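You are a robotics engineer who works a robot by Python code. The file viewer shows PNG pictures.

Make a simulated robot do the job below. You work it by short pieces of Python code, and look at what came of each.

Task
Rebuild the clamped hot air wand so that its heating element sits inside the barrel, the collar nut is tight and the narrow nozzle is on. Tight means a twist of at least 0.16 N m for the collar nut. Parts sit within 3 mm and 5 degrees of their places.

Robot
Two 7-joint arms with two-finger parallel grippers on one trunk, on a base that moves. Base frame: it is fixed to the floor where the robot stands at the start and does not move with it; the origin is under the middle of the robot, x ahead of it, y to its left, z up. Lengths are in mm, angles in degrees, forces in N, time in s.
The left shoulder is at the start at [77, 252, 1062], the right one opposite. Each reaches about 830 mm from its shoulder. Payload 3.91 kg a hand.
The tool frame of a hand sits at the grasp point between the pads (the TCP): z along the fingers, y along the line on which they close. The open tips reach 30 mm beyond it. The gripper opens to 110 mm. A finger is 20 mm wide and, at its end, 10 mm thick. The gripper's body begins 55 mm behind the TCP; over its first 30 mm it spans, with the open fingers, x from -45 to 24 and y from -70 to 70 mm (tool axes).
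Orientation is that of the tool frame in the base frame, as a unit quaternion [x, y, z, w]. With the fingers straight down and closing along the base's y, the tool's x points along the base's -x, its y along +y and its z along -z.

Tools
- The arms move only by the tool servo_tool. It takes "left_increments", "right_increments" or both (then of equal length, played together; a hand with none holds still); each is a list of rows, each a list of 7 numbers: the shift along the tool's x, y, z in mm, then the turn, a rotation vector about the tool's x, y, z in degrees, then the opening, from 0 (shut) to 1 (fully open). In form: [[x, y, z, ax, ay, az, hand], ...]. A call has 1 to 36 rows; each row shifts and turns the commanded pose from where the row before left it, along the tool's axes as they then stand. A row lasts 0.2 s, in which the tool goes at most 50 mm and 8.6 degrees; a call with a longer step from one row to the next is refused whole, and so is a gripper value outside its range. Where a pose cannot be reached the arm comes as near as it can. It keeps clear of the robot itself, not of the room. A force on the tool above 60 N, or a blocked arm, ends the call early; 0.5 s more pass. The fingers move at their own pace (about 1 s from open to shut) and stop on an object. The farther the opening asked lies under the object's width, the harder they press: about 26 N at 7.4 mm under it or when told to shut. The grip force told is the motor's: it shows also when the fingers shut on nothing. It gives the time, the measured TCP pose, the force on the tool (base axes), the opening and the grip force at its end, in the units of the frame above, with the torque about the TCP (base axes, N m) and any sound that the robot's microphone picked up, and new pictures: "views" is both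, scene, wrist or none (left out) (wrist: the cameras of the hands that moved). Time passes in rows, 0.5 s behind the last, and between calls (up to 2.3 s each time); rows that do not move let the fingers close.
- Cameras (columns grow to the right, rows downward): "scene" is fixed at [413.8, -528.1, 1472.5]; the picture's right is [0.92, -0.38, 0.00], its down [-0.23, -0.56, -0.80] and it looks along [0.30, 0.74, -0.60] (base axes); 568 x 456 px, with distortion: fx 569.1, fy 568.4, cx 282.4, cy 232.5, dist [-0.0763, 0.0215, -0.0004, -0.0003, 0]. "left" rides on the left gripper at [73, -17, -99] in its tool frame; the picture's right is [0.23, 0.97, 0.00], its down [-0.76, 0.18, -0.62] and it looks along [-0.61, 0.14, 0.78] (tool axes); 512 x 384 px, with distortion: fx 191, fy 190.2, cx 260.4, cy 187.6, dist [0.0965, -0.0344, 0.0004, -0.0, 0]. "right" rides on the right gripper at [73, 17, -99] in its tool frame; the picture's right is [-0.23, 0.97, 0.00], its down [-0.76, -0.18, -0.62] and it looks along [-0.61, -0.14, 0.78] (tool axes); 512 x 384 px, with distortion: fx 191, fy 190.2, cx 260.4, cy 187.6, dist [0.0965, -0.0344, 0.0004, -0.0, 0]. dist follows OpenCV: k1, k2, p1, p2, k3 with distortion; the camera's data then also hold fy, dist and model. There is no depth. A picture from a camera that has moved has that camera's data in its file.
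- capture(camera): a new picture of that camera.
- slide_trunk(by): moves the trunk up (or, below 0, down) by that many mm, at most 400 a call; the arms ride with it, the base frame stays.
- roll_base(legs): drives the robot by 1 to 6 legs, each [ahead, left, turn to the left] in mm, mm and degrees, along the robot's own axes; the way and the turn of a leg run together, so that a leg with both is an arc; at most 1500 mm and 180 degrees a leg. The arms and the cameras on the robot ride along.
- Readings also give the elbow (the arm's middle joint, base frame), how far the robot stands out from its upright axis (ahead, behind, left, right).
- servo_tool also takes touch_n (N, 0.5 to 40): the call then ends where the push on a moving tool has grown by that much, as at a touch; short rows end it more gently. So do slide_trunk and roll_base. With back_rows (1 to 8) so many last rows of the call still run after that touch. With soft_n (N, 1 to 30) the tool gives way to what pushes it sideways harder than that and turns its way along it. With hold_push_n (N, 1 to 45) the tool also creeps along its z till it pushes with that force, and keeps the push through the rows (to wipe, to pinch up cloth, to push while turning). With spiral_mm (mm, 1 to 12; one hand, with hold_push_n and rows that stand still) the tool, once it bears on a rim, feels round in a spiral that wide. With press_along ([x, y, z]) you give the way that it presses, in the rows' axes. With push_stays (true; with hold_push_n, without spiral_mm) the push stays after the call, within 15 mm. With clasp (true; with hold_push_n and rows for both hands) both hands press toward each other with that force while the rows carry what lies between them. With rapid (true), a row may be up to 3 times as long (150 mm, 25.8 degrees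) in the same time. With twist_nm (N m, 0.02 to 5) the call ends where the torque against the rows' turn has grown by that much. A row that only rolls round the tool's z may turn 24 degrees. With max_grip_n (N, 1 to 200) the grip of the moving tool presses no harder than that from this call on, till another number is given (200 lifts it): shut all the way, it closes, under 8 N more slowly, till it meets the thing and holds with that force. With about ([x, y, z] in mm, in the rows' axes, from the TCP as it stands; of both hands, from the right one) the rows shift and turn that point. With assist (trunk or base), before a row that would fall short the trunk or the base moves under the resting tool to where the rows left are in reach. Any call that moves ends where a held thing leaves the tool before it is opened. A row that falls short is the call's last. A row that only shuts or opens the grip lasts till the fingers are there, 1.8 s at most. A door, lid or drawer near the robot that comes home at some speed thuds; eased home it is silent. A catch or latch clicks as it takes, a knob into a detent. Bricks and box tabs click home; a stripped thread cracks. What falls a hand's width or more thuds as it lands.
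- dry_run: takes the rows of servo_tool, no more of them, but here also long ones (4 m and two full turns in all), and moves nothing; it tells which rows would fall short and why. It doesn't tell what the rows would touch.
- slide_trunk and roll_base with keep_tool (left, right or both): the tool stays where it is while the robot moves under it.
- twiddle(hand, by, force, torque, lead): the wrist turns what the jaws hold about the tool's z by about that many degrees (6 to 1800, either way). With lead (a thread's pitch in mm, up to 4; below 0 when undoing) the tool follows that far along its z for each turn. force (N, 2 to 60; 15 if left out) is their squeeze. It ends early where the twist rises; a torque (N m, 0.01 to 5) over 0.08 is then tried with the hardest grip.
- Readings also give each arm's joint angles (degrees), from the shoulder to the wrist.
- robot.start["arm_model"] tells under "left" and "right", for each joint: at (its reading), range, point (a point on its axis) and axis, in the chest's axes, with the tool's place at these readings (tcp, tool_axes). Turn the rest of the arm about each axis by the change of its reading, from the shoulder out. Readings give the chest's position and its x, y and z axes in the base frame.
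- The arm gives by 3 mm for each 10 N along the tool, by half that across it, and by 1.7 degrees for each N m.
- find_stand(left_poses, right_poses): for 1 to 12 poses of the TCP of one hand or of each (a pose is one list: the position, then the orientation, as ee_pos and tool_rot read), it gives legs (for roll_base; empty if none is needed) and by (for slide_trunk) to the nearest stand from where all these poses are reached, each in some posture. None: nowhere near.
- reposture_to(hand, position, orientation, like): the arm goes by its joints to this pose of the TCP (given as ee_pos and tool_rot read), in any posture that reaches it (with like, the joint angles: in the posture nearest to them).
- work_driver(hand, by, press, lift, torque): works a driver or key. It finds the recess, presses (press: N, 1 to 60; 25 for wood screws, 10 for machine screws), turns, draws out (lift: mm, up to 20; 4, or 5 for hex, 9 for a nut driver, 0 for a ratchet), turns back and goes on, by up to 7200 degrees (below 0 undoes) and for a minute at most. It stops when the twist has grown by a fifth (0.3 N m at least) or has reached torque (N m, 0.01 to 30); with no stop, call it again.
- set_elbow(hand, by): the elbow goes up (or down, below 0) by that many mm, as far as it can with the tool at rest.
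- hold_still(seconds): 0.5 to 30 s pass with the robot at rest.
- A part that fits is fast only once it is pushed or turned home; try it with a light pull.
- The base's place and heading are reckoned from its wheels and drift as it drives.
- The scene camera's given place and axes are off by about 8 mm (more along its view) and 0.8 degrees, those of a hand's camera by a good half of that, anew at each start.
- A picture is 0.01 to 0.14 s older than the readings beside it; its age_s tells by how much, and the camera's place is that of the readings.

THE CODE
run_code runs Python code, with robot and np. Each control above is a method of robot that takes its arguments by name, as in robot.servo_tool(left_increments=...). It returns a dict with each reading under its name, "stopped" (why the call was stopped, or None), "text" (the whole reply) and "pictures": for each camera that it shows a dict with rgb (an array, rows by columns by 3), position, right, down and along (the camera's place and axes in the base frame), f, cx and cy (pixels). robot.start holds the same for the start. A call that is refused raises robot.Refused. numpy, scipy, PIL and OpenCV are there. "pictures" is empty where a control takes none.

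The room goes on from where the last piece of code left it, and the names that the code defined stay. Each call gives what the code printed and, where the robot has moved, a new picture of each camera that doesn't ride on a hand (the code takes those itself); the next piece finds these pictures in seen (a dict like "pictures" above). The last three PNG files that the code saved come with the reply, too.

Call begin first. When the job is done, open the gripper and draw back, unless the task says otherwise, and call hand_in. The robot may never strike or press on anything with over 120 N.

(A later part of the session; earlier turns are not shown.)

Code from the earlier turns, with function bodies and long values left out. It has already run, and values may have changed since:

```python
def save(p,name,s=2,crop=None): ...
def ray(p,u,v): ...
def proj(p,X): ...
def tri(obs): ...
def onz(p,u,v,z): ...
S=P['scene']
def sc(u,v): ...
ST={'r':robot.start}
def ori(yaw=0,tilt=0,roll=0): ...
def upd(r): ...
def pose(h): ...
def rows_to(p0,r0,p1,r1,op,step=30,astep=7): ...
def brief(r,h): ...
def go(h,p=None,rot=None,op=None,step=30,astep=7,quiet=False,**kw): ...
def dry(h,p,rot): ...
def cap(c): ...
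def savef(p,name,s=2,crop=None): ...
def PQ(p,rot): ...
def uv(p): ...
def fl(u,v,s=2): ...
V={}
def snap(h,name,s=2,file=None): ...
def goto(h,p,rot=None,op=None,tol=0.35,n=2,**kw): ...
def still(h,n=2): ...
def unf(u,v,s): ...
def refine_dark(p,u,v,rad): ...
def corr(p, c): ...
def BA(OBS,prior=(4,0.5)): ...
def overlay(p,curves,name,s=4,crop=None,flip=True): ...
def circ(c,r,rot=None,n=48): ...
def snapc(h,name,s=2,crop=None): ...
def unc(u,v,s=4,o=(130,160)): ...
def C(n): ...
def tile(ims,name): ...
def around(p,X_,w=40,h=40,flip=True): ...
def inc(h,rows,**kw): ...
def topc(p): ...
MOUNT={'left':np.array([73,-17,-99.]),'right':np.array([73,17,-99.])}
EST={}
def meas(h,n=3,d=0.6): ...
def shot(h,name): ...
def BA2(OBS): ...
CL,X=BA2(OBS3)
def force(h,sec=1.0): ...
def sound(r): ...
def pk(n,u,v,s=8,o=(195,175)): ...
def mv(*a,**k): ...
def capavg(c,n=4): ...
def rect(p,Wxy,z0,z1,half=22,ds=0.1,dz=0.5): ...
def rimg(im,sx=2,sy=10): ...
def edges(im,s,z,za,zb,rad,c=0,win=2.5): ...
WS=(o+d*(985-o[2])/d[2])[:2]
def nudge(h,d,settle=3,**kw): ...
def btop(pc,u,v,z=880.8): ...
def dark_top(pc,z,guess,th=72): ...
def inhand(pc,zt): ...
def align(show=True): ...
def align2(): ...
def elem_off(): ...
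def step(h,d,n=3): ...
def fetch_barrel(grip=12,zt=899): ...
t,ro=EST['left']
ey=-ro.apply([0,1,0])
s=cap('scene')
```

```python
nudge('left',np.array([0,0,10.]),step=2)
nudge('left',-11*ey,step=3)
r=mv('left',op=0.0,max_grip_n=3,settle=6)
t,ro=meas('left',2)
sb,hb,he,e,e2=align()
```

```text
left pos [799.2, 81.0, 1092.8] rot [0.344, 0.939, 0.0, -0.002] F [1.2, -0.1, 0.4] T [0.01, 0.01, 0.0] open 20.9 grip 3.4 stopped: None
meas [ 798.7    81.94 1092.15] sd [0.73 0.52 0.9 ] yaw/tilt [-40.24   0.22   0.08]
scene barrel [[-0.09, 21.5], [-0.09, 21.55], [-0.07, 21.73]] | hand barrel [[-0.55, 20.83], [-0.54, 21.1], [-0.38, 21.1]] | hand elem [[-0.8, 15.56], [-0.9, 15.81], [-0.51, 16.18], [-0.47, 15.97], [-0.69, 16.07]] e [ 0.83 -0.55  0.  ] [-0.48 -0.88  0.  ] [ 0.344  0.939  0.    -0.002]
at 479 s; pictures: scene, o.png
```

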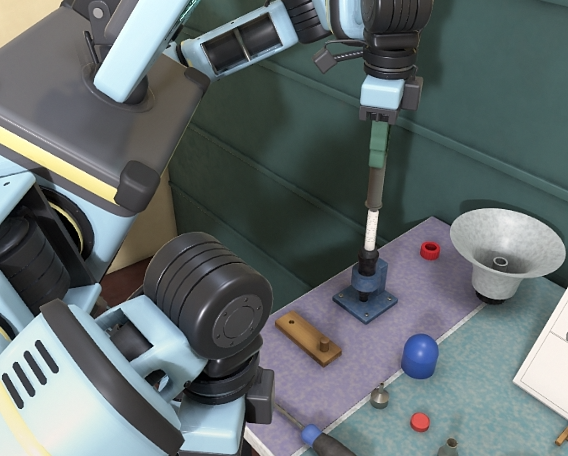

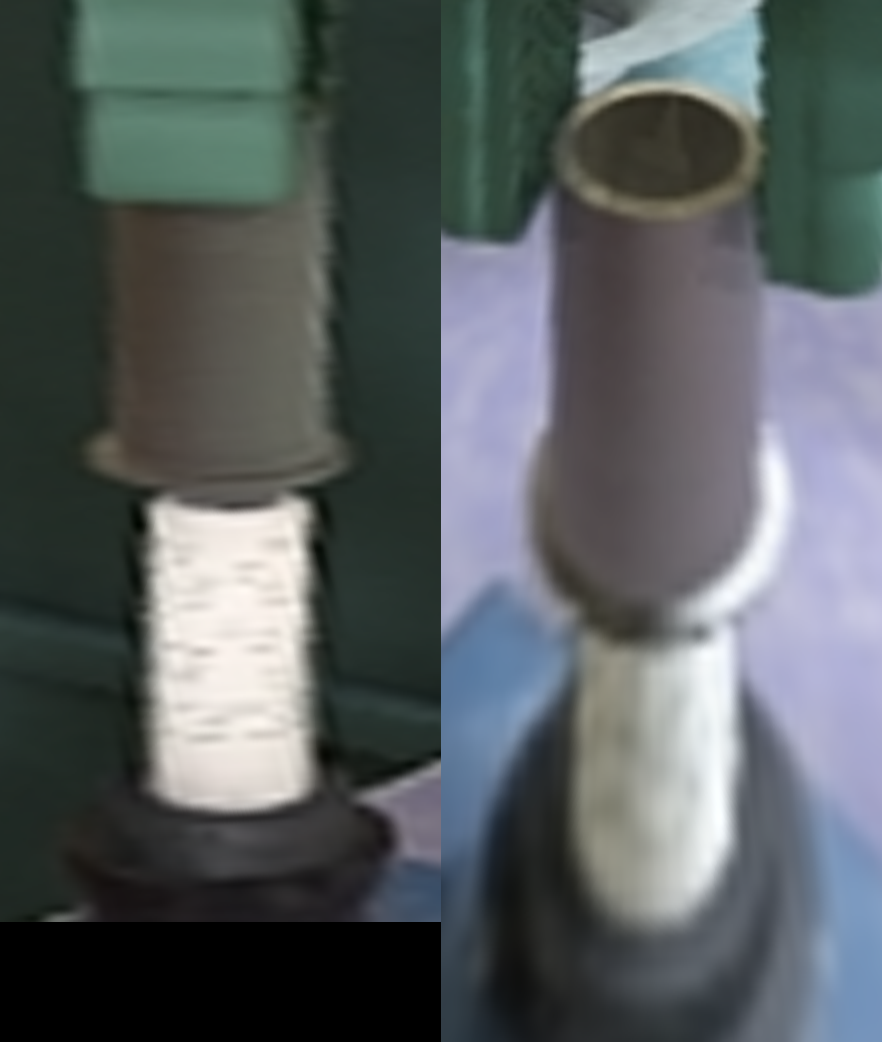

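```python
def offs():
    t,ro=EST['left'];p=dict(capavg('left',2));p['position']=t+ro.apply(MOUNT['left']);pc=corr(p,CL)
    SE=capavg('scene',2);zb=t[2]-105.0
    im,s,z,e=rect(SE,WS,900,1100)
    sb=[edges(im,s,z,za,za+15,11,c=0.8,win=3)[0] for za in(zb+18,zb+33,zb+48)]
    im2,s2,z2,e2=rect(pc,t[:2],850,1100)
    hb=np.mean([edges(im2,s2,z2,za,za+15,11)[0] for za in(zb+24,zb+36)])
    hs=[edges(im2,s2,z2,za,za+10,8,c=0)[0] for za in(895,905,915,925,935) if za+10<zb-36]
    he=np.median(hs) if hs else np.nan
    return float(np.mean(sb[:2])-0.85),float(hb-he),float(sb[0]-sb[2]),e,e2
def solve2(a,b,e,e2):
    return np.r_[np.linalg.solve(np.array([e[:2],e2[:2]]),[a,b]),0]
a,b_,tl,e,e2=offs();popped=False
for i in range(12):
    c=-0.7*solve2(a if abs(a)>0.15 else 0,b_ if abs(b_)>0.15 else 0,e,e2) if np.isfinite(b_) else -0.7*a*e
    r=nudge('left',c+[0,0,-4.],step=2,settle=2)
    a,b_,tl,e,e2=offs()
    print('engaged',round(977.3-(EST['left'][0][2]-105),1),'off',round(a,2),round(b_,2),'tilt',round(tl,2),r['left_contact_force'])
    if 'heard' in r['text']:popped=True;break
```

```text
engaged -5.9 off -0.95 0.36 tilt -0.05 [0.6, -0.1, -0.7]
engaged -1.9 off -0.14 0.15 tilt -0.05 [-0.9, 0.3, 0.0]
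engaged 2.1 off 0.3 0.0 tilt -0.04 [0.8, -0.4, -0.8]
engaged 6.1 off -0.04 -0.39 tilt 0.04 [-0.1, 0.5, -0.1]
engaged 10.1 off -0.01 -0.23 tilt 0.07 [0.9, -0.3, -0.9]
engaged 14.1 off -0.31 0.38 tilt 0.19 [0.5, 0.1, -0.9]
engaged 18.1 off -0.42 -0.32 tilt 0.2 [-0.2, 0.7, -0.2]
   >> heard: pop
engaged 22.1 off 0.06 0.74 tilt 0.05 [0.3, -0.4, 0.5]
at 488 s; pictures: scene
```

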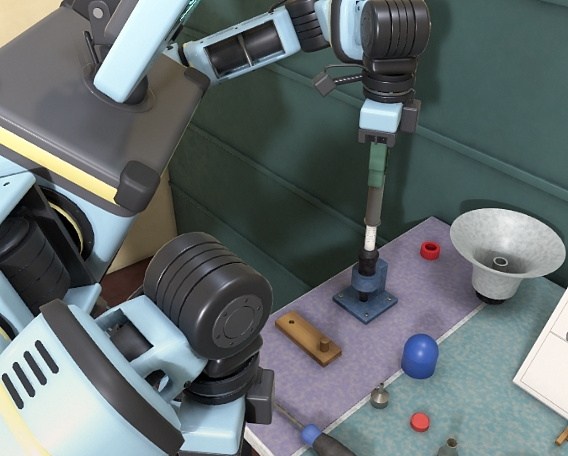

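```python
r=nudge('left',np.array([0,0,-45.])-0.4*e2,step=2,touch_n=3)
align2()
r=nudge('left',np.array([0,0,-10.]),step=0.7,touch_n=2);brief(r,'left')
align2()
pc=shot('left','k0');t,ro=EST['left']
im2,s2,z2,e2=rect(pc,t[:2],850,1020,half=25)
SE=capavg('scene',3);im,s,z,e=rect(SE,WS,860,1030,half=25)
tile([rimg(im,1,2.5),rimg(im2,1,2.5)],'o.png')
```

```text
scene barrel [1.03, 1.09, 1.22] [ 0.344  0.939  0.    -0.002]
   >> stopped in row 12 (left hand): the force on the tool changed by as much as was asked; the commanded pose now lies on the row's line, as far along as the tool got
left pos [800.8, 80.2, 1009.0] rot [0.344, 0.939, 0.0, -0.002] F [-0.2, 0.2, 0.7] T [0.01, -0.03, -0.02] open 20.9 grip 2.6 stopped: stopped in row 12 (left hand): the force on the tool changed by as much as was asked; the commanded pose now lies on the row's line, as far along as the tool got
   scene barrel [0.99, 1.02, 1.04] [ 0.344  0.939  0.    -0.002]
at 496 s; pictures: scene, o.png
```

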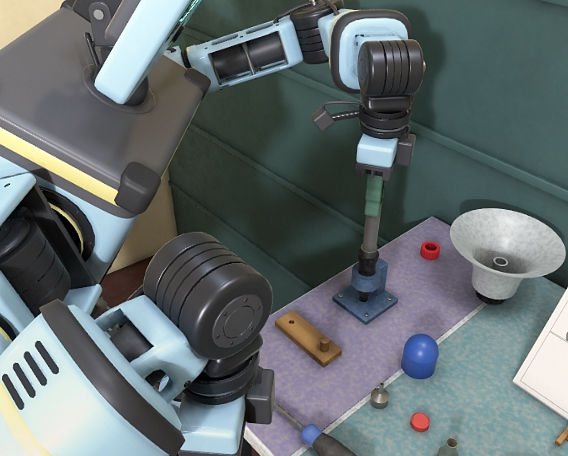

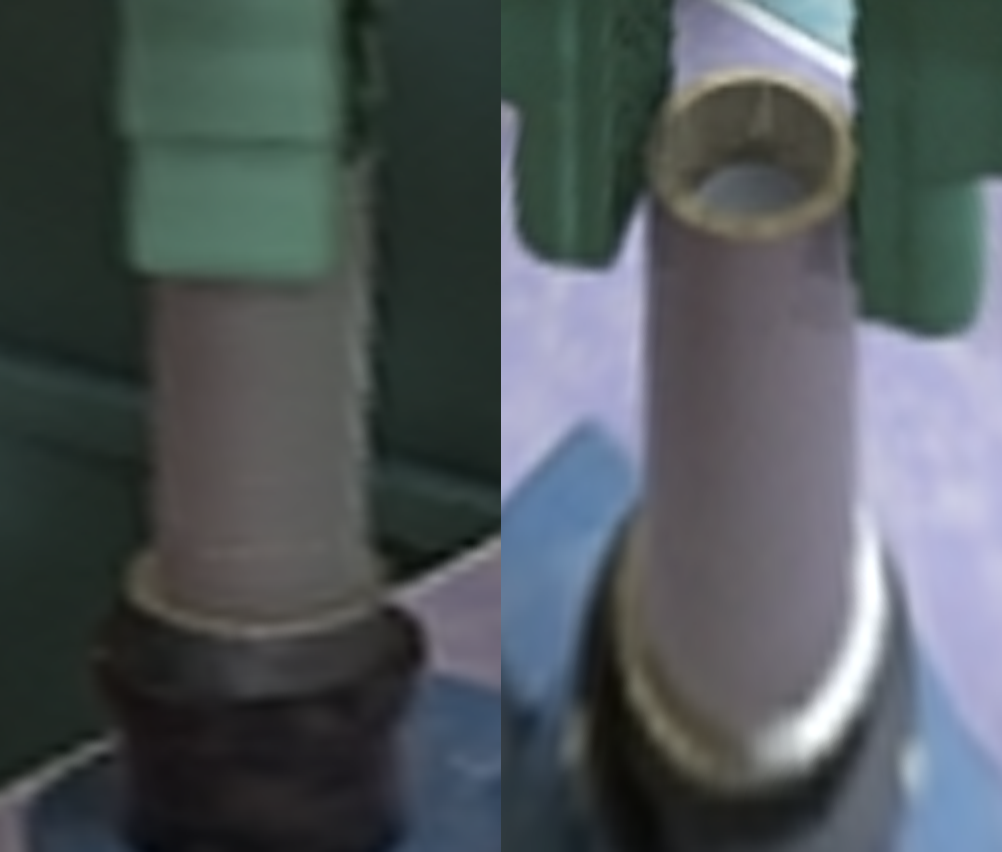

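```python
r=mv('left',op=0.0,max_grip_n=12,settle=6)
n=0
for j in range(8):
    r,hs=step('left',[0,0,-0.7]);n+=1
    if r['left_mean force'][2]>6 or hs:break
r,hs=step('left',[0,0,0.7*n])
r=mv('left',op=0.55,settle=6)
t,ro=meas('left',3);pc=shot('left','k1')
b_,rad=dark_top(pc,990.3,t,120);print(b_,rad)
overlay(pc,[(circ([800.3,81.1,990.3],10.75),'red'),(circ([800.3,81.1,903],13.3),'red')],'o.png',8,(195,195,315,315))
mv('left',[t[0],t[1],1045],ori(-40))
print(onz(C('a3'),*unf(413,405,2),800),onz(C('a4'),*unf(264,515,2),800),tri([(C('a3'),*unf(413,405,2)),(C('a4'),*unf(264,516,2)),(C('a2'),*unf(525,602,2.5))]))
```

```text
left pos [800.8, 80.2, 1009.0] rot [0.344, 0.939, 0.0, -0.002] F [-0.5, -0.2, -0.1] T [-0.01, 0.06, -0.06] open 20.4 grip 12.1 stopped: None
[ 800.8   80.2 1008.3] [800.9, 80.2, 1008.6] [-0.1, 0.39, 2.39] [0.0, 0.0, -0.01] 20.4 []
[ 800.8   80.2 1007.6] [800.4, 80.5, 1008.6] [1.64, -0.32, 4.49] [-0.03, -0.09, -0.01] 20.4 []
[ 800.8   80.2 1006.9] [800.3, 80.4, 1010.1] [1.4, -0.07, 6.83] [-0.01, -0.1, -0.03] 20.4 []
[ 800.8   80.2 1009. ] [800.2, 80.8, 1010.9] [0.77, -0.31, 2.58] [-0.03, -0.08, 0.02] 20.4 []
left pos [798.7, 81.1, 1007.3] rot [0.343, 0.939, -0.001, 0.001] F [0.1, -0.8, 0.1] T [0.01, -0.01, 0.0] open 60.6 grip 0.1 stopped: None
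meas [ 799.43   80.75 1009.08] sd [0.96 0.78 0.8 ] yaw/tilt [-40.13  -0.07  -0.15]
[799.05098584  79.74141678 990.3       ] 9.671393767927354
left pos [798.9, 80.8, 1046.4] rot [0.343, 0.939, 0.0, -0.004] F [-0.6, -0.1, -0.7] T [-0.01, 0.02, 0.02] open 60.6 grip 0.1 stopped: None
[981.6 149.6 800. ] [981.  150.8 800. ] (array([979.8, 150.3, 801.1]), [0.8, 1.1, 0.3])
at 507 s; pictures: scene, o.png
```

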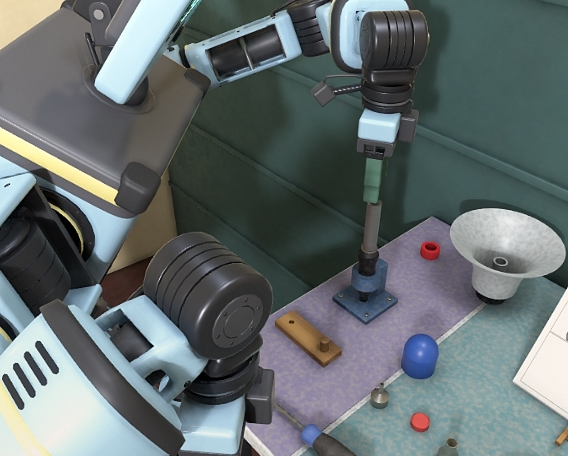

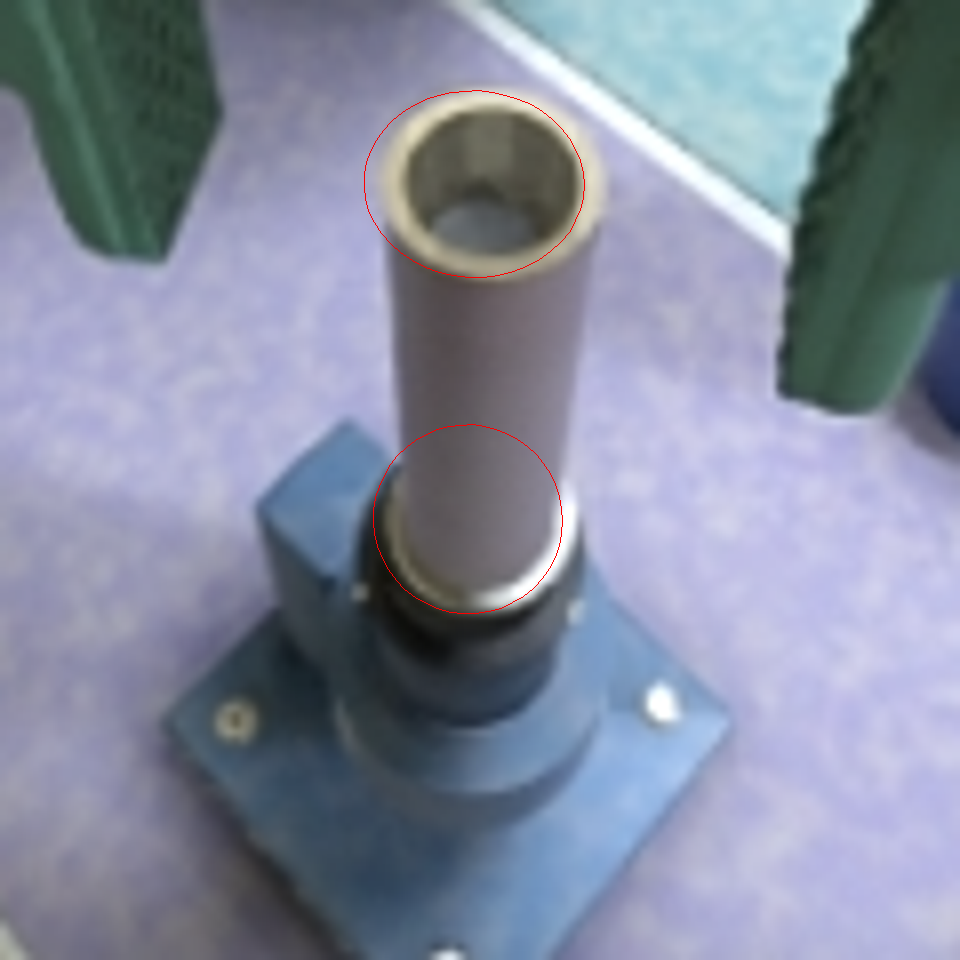

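```python
AX=np.array([800.3,81.1])
def barrel_off(name):
    t,ro=EST['left'];p=dict(capavg('left',3));p['position']=t+ro.apply(MOUNT['left']);p['ee']=(t,ro);V[name]=p;pc=corr(p,CL)
    im2,s2,z2,e2=rect(pc,AX,840,1020,half=25)
    hb=[edges(im2,s2,z2,za,za+15,10.7,win=3)[0] for za in(930,945,960)]
    hh=[edges(im2,s2,z2,za,za+6,16,win=3) for za in(876,882,888)]
    SE=capavg('scene',3);im,s,z,e=rect(SE,WS,860,1040,half=25)
    sb=[edges(im,s,z,za,za+15,10.7,c=0.9,win=3)[0] for za in(930,950,970)]
    print('hand barrel',np.round(hb,2),'handle',np.round(hh,2).tolist(),'scene',np.round(sb,2),e2.round(2))
    return rimg(im2,1,2.5),rimg(im,1,2.5)
a=barrel_off('k2')
mv('left',[*AX,1045],ori(-130));meas('left',2)
b=barrel_off('k3')
tile([a[0],b[0],b[1]],'o.png')
```

```text
hand barrel [1.24 1.07 1.13] handle [[-1.81, 31.07], [-1.55, 31.38], [-1.26, 31.42]] scene [1.17 1.15 1.03] [-0.47 -0.88  0.  ]
left pos [801.7, 81.9, 1045.8] rot [0.906, 0.424, 0.001, -0.002] F [0.3, -0.1, 0.7] T [0.0, 0.0, 0.03] open 60.6 grip 0.0 stopped: None
meas [ 800.65   80.93 1045.9 ] sd [0.72 0.26 0.39] yaw/tilt [-1.2959e+02 -1.0000e-02  2.6000e-01]
hand barrel [0.2  0.3  0.18] handle [[1.9, 30.91], [1.9, 31.03], [1.56, 29.79]] scene [1.17 1.16 1.03] [-0.88  0.48  0.  ]
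at 513 s; pictures: scene, o.png
```

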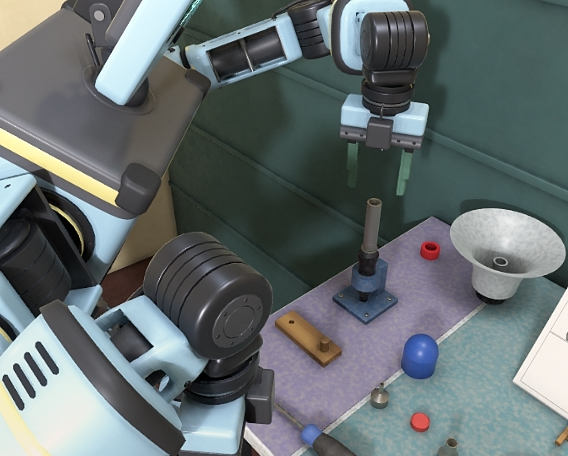

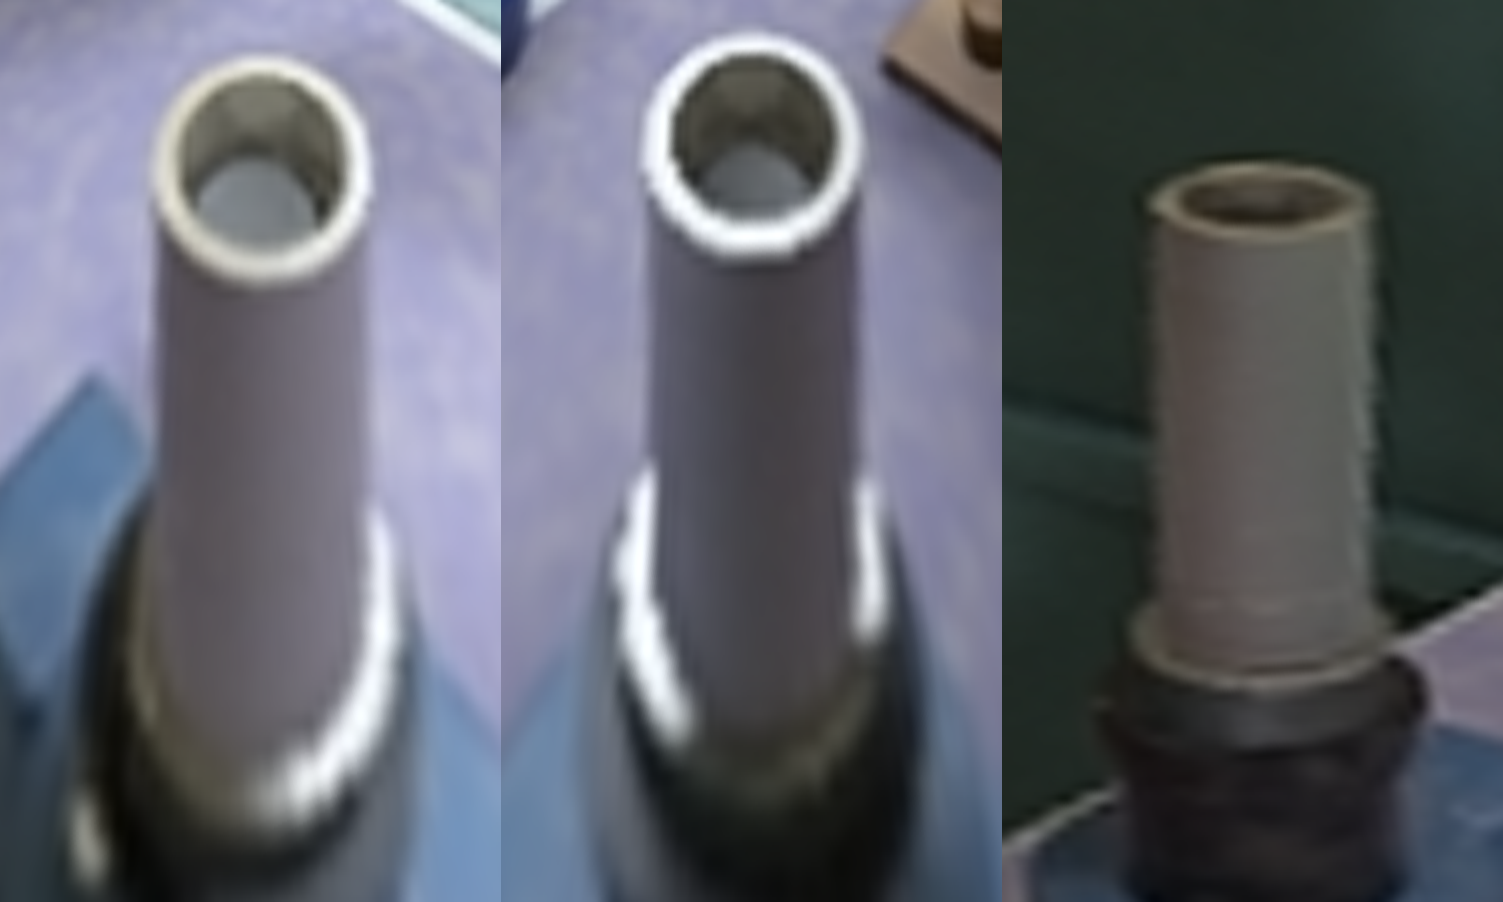

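```python
mv('left',[*AX,1045],ori(-40))
mv('left',[*AX,968],ori(-40),step=10,touch_n=3)
t,ro=meas('left',4)
nudge('left',np.r_[AX-t[:2],0]*0.8)
t,ro=meas('left',3)
a=barrel_off('k4')
pc=C('k4')
im2,s2,z2,e2=rect(pc,t[:2],840,1020,half=25)
print([edges(im2,s2,z2,za,za+15,10.7,win=3)[0] for za in(930,945,960)])
overlay(pc,[(circ([t[0],t[1],990.3],10.75),'red'),(circ([t[0],t[1],903],13.3),'red'),(circ([t[0],t[1],888],16),'cyan')],'o.png',8,(195,165,315,285))
```

```text
left pos [803.2, 81.9, 1043.4] rot [0.345, 0.939, -0.001, -0.001] F [0.1, 0.5, -0.3] T [0.0, -0.03, -0.02] open 60.6 grip 0.0 stopped: None
left pos [800.8, 80.7, 967.8] rot [0.346, 0.938, -0.001, -0.002] F [-0.1, -0.1, -0.6] T [-0.01, -0.02, -0.02] open 60.6 grip 0.0 stopped: None
meas [800.89  80.99 967.11] sd [0.79 0.82 0.78] yaw/tilt [-4.049e+01  2.500e-01 -3.000e-02]
meas [799.83  81.45 966.71] sd [1.14 0.82 0.49] yaw/tilt [-4.049e+01  2.500e-01 -3.000e-02]
hand barrel [1.37 1.41 1.45] handle [[0.2, 32.64], [0.1, 34.06], [-1.07, 31.27]] scene [1.92 1.1  0.77] [-0.49 -0.87  0.  ]
[np.float64(1.43), np.float64(1.47), np.float64(1.52)]
at 527 s; pictures: scene, o.png
```

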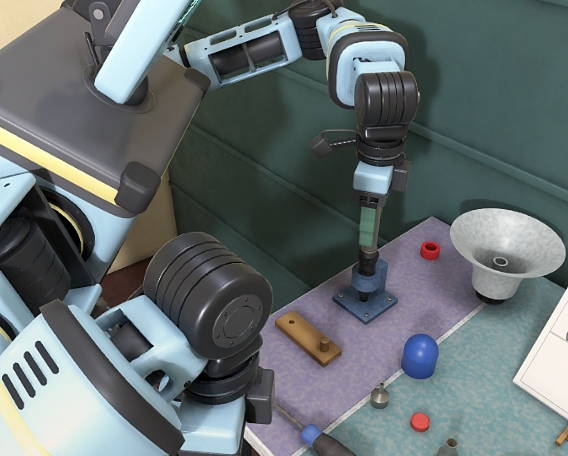

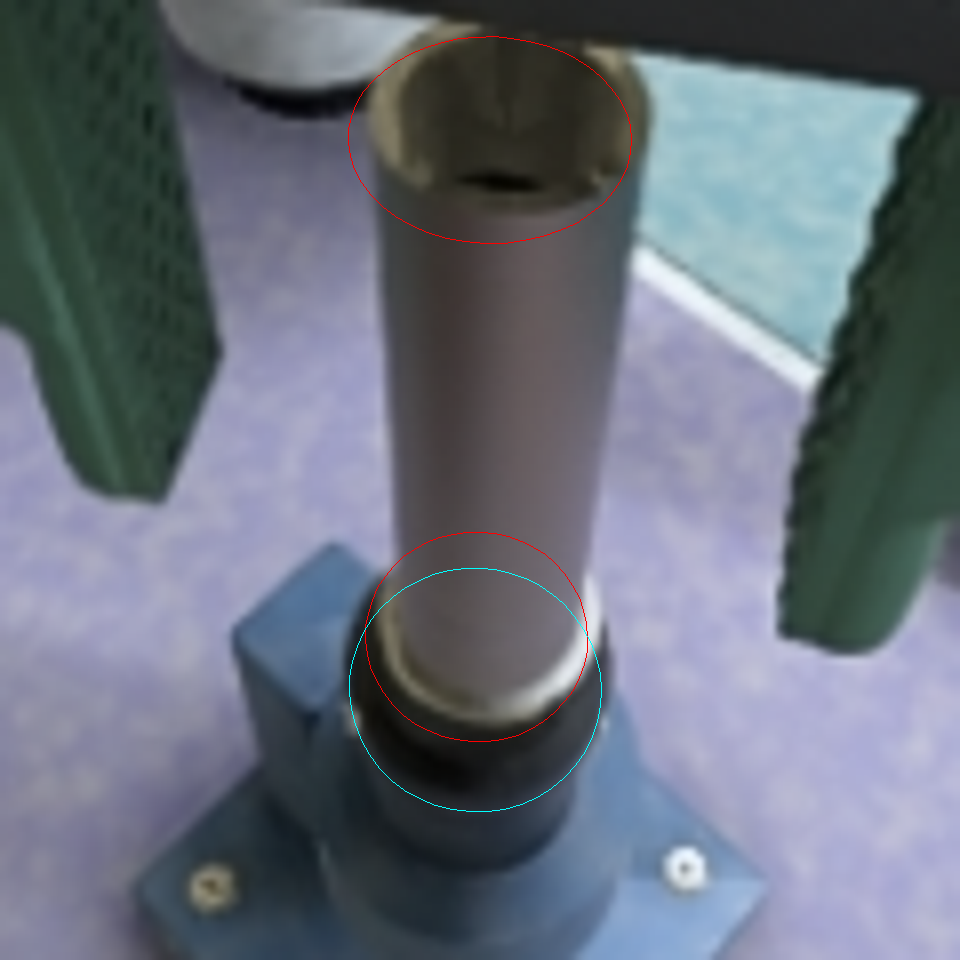

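```python
mv('left',op=0.27,settle=4)
mv('left',op=0.0,max_grip_n=3,settle=10);force('left')
mv('left',op=0.55,settle=6)
a=barrel_off('k5');pc=C('k5');t,ro=EST['left']
overlay(pc,[(circ([t[0],t[1],990.3],10.75),'red'),(circ([t[0],t[1],903],13.3),'red'),(circ([t[0],t[1],888],16),'cyan')],'o.png',8,(195,165,315,285))
```

```text
left pos [800.8, 82.0, 966.4] rot [0.346, 0.938, -0.001, -0.002] F [0.5, 0.2, -0.2] T [-0.01, 0.01, -0.01] open 29.0 grip 0.1 stopped: None
left pos [800.8, 82.0, 966.4] rot [0.346, 0.938, -0.001, -0.002] F [-0.7, 0.2, 0.0] T [0.02, 0.03, 0.01] open 20.8 grip 4.5 stopped: None
F [-0.1  0.1  0.1] T [ 0.01 -0.02  0.02] open 20.8 grip 3.5
left pos [800.8, 82.0, 966.4] rot [0.346, 0.938, -0.001, -0.002] F [-0.6, 0.1, 0.5] T [0.0, -0.01, 0.01] open 60.9 grip 0.0 stopped: None
hand barrel [0.25 0.31 0.42] handle [[0.25, 32.44], [0.14, 34.05], [0.13, 33.53]] scene [1.95 1.66 1.13] [-0.49 -0.87  0.  ]
at 536 s; pictures: scene, o.png
```

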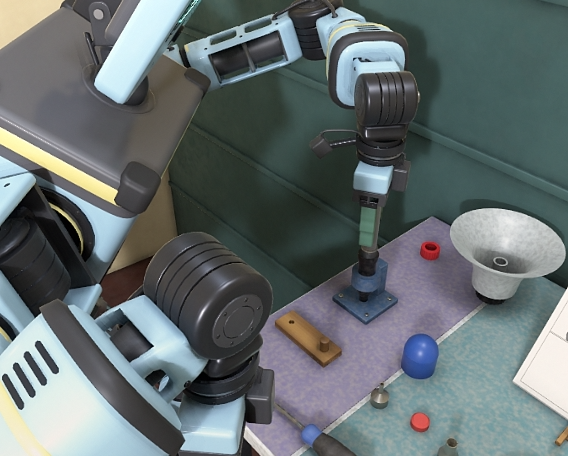

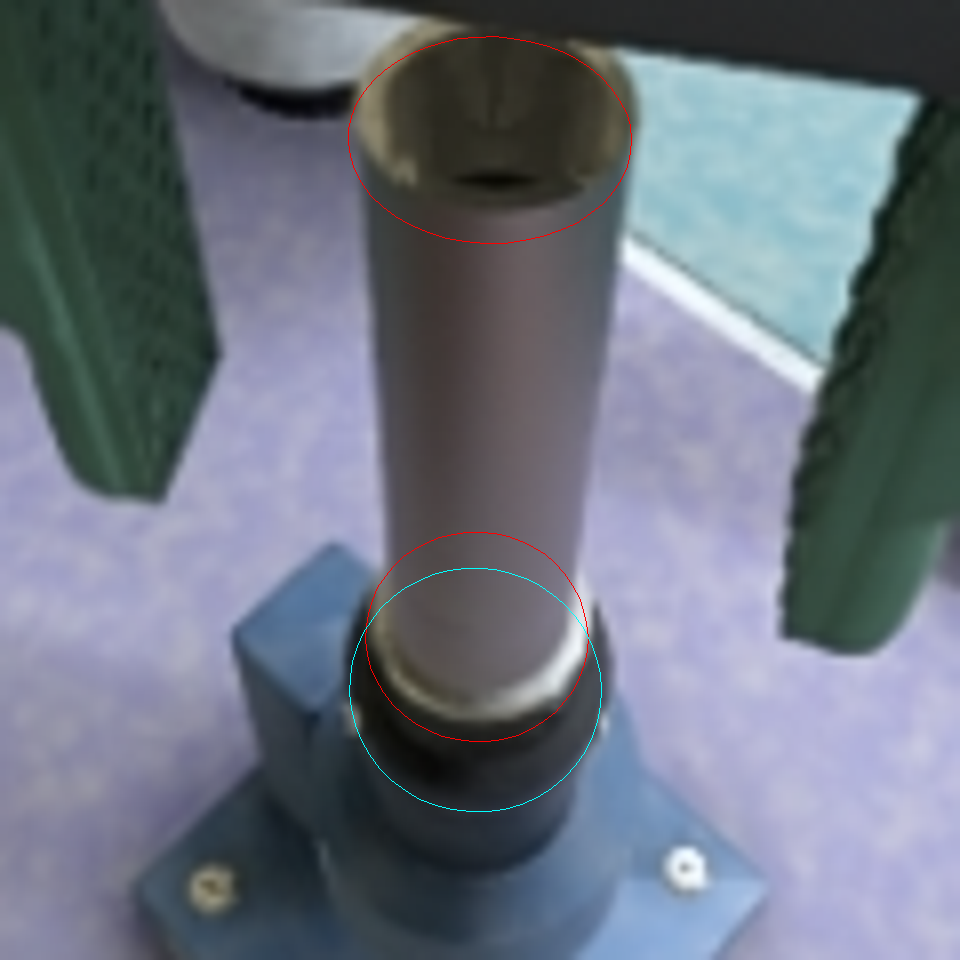

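```python
r=nudge('left',np.array([0,0,-22.]),step=3,touch_n=2);brief(r,'left')
if not r['stopped']:
    r=nudge('left',np.array([0,0,-25.]),step=0.8,touch_n=2);brief(r,'left')
s=cap('scene');save(s,'s.png',8,(320,160,430,290))
pc=shot('left','k6');overlay(pc,[],'o.png',6,(175,160,335,290))
```

```text
left pos [801.2, 81.3, 945.6] rot [0.346, 0.938, -0.001, -0.002] F [-0.3, 0.8, 0.0] T [0.0, 0.02, 0.02] open 60.9 grip 0.1 stopped: None
   >> stopped in row 12 (left hand): the force on the tool changed by as much as was asked; the commanded pose now lies on the row's line, as far along as the tool got
left pos [801.5, 80.1, 936.3] rot [0.346, 0.938, -0.001, -0.001] F [0.9, -1.2, 1.3] T [-0.01, 0.0, -0.02] open 60.9 grip 0.1 stopped: stopped in row 12 (left hand): the force on the tool changed by as much as was asked; the commanded pose now lies on the row's line, as far along as the tool got
at 541 s; pictures: scene, s.png, o.png
```

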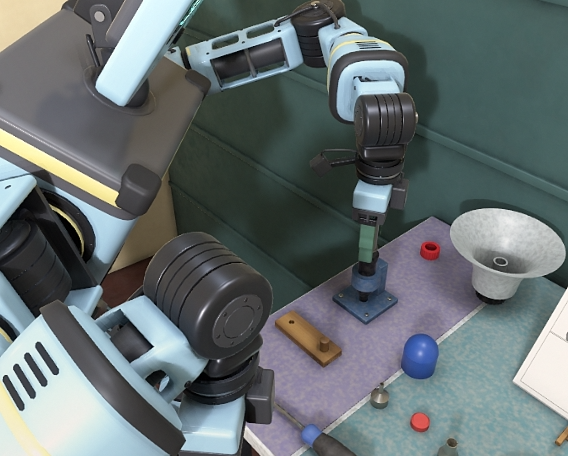

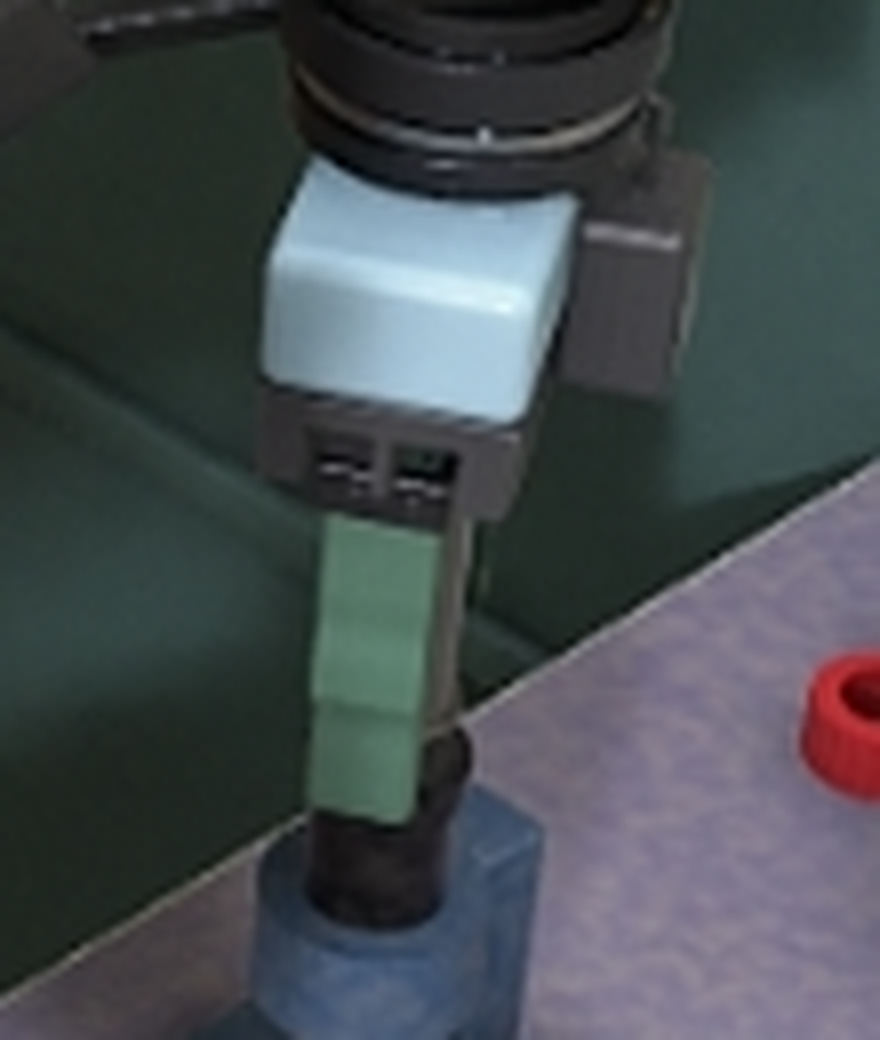

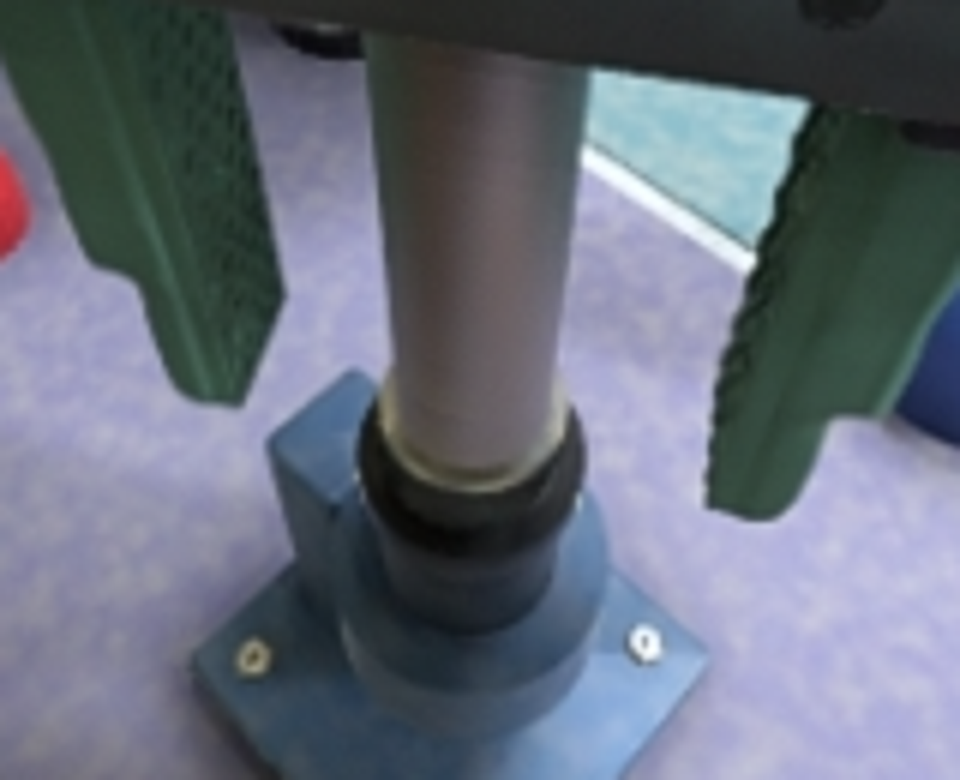

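```python
EST['left']=(np.array([800.3,81.2,936.2]),EST['left'][1])
mv('left',[*AX,1050],ori(-40),step=12)
meas('left',2);a=barrel_off('k7')
N=np.array([980.,150.3,791.5])
dry('left',[900,200,1040],ori(-55,20))
mv('left',[880,210,1040],ori(-55,20))
dry('left',[945,200,880],ori(-55,45))
mv('left',[945,200,880],ori(-55,45),op=0.62,step=20,touch_n=6)
t,ro=meas('left',2);pc=shot('left','n1');savef(pc,'n1.png',2.5)
print(ST['r']['left_joint angles'],ST['r']['left_elbow'])
```

```text
left pos [800.8, 81.0, 1050.9] rot [0.341, 0.94, -0.002, 0.0] F [-1.0, 0.0, 0.9] T [-0.01, 0.02, -0.01] open 60.9 grip 0.0 stopped: None
meas [ 800.75   80.5  1051.28] sd [0.76 0.69 0.4 ] yaw/tilt [-39.77   0.04  -0.11]
hand barrel [0.39 0.27 0.34] handle [[-0.13, 33.39], [-1.69, 30.07], [-1.34, 29.9]] scene [1.31 1.3  1.17] [-0.47 -0.88  0.  ]
every row is in reach
left pos [879.1, 209.5, 1039.8] rot [0.454, 0.874, -0.081, 0.155] F [-0.4, -0.6, 0.4] T [0.0, 0.0, 0.04] open 60.9 grip 0.1 stopped: None
every row is in reach
left pos [944.9, 200.3, 879.1] rot [0.427, 0.82, -0.178, 0.338] F [-0.4, 0.1, 1.5] T [0.02, -0.01, 0.01] open 67.5 grip 0.1 stopped: None
meas [944.3  200.33 879.66] sd [0.51 0.28 0.48] yaw/tilt [-63.75 -23.66 -39.37]
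[122.3, 59.0, -98.4, 121.1, 53.2, -48.2, 49.0] [835.7, 616.3, 1053.1]
at 557 s; pictures: scene, n1.png
```

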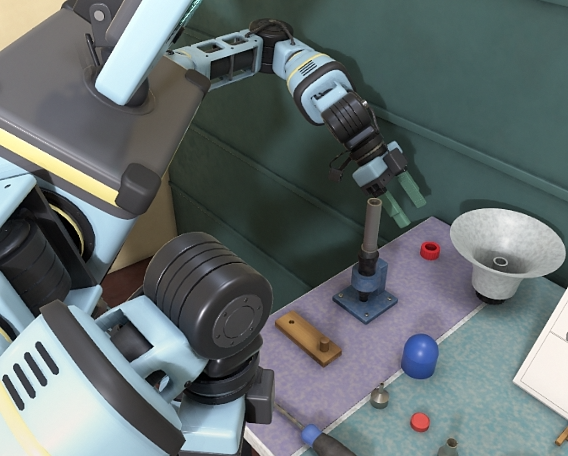

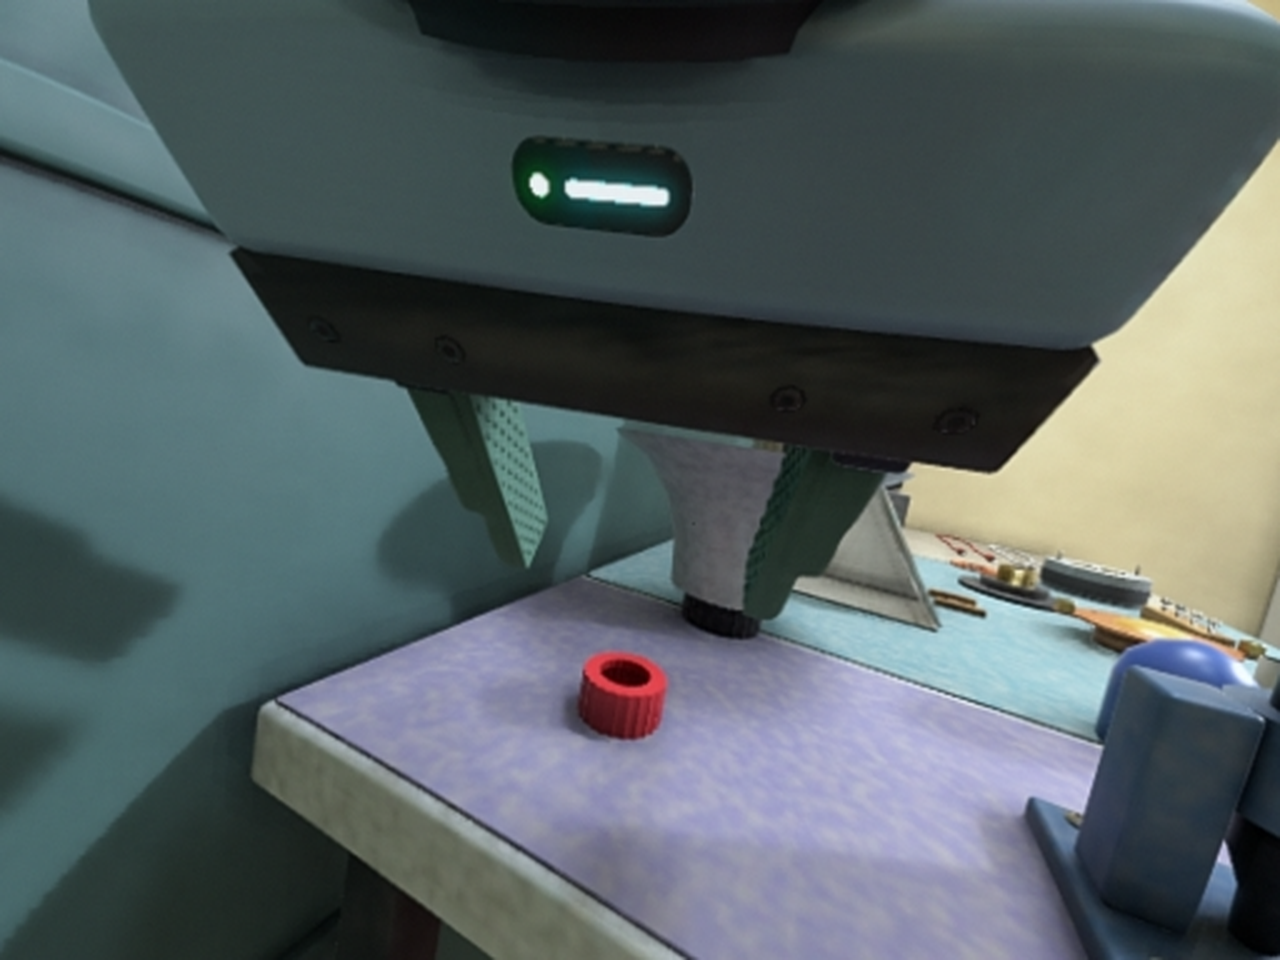

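```python
mv('left',[965,185,890],ori(-70,12),step=20,touch_n=6)
t,ro=meas('left',2);pc=shot('left','n2')
mv('left',[961,177,835],ori(-55,45),step=15,touch_n=6)
t,ro=meas('left',3);pc=shot('left','n3')
cur=[(circ([N[0],N[1],803],19),'cyan'),(circ([N[0],N[1],803],11.5),'cyan'),(circ([N[0],N[1],782],19),'yellow')]
ims=[]
for n in('n1','n2','n3'):
    cr=around(C(n),N,32,32);print(n,cr);ims.append(overlay(C(n),cur,None,8,cr))
tile(ims,'o.png')
```

```text
left pos [965.1, 184.6, 889.7] rot [0.57, 0.815, -0.058, 0.085] F [-0.3, 0.6, -0.9] T [-0.01, -0.01, 0.0] open 67.5 grip 0.1 stopped: None
meas [964.89 185.92 889.84] sd [0.56 0.67 1.03] yaw/tilt [-70.18  -4.17 -11.06]
left pos [962.3, 173.7, 834.9] rot [0.425, 0.819, -0.178, 0.342] F [0.6, 0.2, -0.7] T [0.01, 0.03, 0.0] open 67.5 grip 0.0 stopped: None
meas [961.29 175.75 835.7 ] sd [1.07 0.41 0.67] yaw/tilt [-63.5  -24.24 -39.5 ]
n1 (217, 244, 281, 308)
n2 (223, 212, 287, 276)
n3 (218, 215, 282, 279)
at 567 s; pictures: scene, o.png
```

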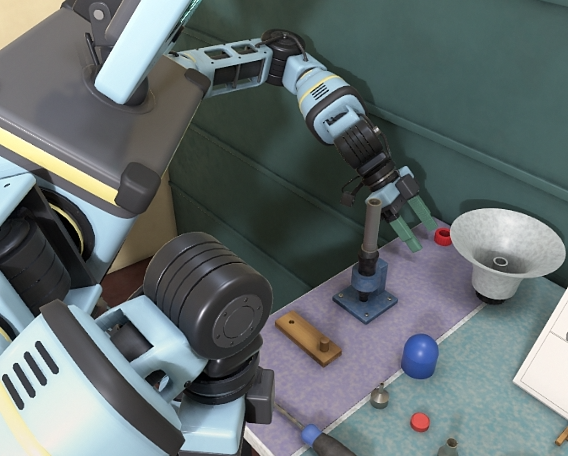

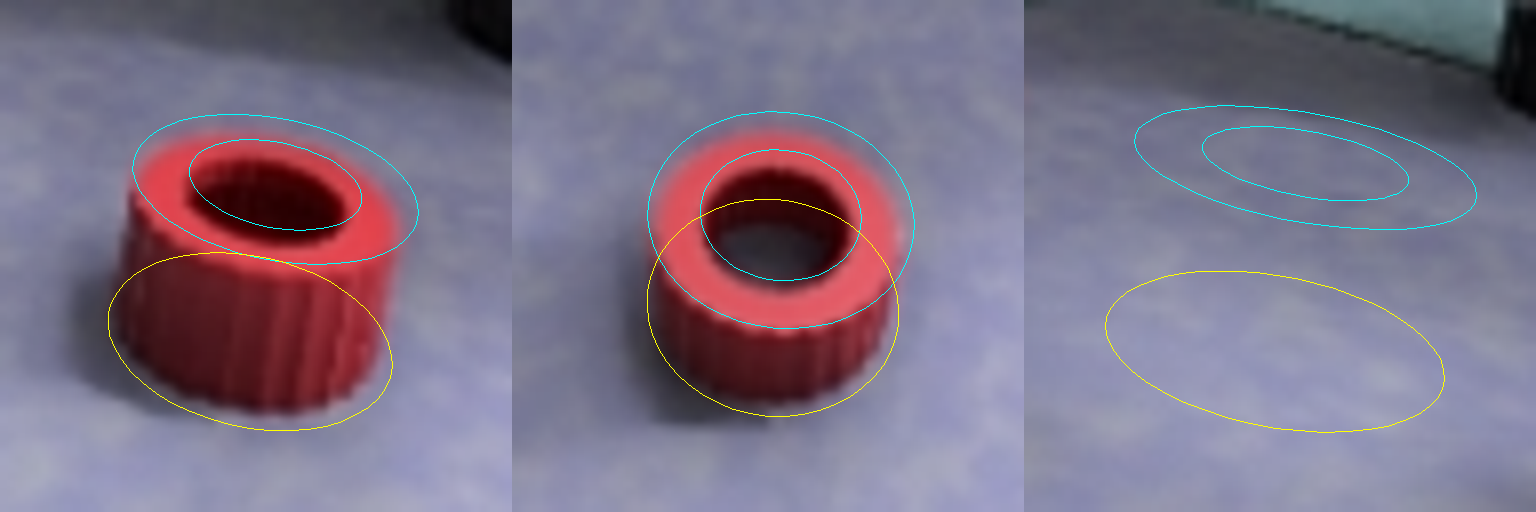

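```python
savef(V['n3'],'n3.png',2.5)
s=cap('scene');save(s,'s.png',8,(370,170,490,290))
print(onz(S,430,250,795),onz(S,443,237,795))
r=upd(robot.hold_still(seconds=1));print(r['text'])
savef(cap('left'),'l.png',2.5)
```

```text
[996.  142.7 795. ] [1043.3  167.3  795. ]
clock: 568.4
left_ee_pos: [963.2, 175.3, 835.4]
left_tool_rot: [0.425, 0.819, -0.178, 0.342]
left_contact_force: [-0.1, 0.1, -0.5]
left_mean force: [-0.07, -0.03, 0.27]
left_wrist_torque: [-0.02, -0.02, -0.01]
left_opening: 67.5
left_gripper_force: 0.0
left_joint angles: [117.8, 53.3, -100.7, 113.8, 46.5, -43.8, 52.2]
left_elbow: [848.7, 585.6, 1036.4]
right_ee_pos: [473.0, -229.5, 998.1]
right_tool_rot: [0.234, 0.972, -0.001, 0.0]
right_contact_force: [0.2, 0.4, 0.0]
right_mean force: [-0.11, 0.17, 0.13]
right_wrist_torque: [0.02, 0.01, 0.01]
right_opening: 109.9
right_gripper_force: 0.0
right_joint angles: [138.2, 87.5, -79.4, 130.6, -71.6, 109.4, -133.9]
right_elbow: [192.9, -299.1, 1076.5]
trunk travel left (down, up): [-322.0, 193.0]
robot x, y, heading: [352.0, 276.9, -27.1]
stands out: [631.0, 312.0, 571.0, 651.0]
chest position: [408.3, 249.9, 1071.7]
chest axes: [[0.7515, -0.3865, -0.5346], [0.4574, 0.8893, 0.0], [0.4754, -0.2445, 0.8451]]
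stops so far: 1
at 568 s; pictures: scene, n3.png, s.png, l.png
```

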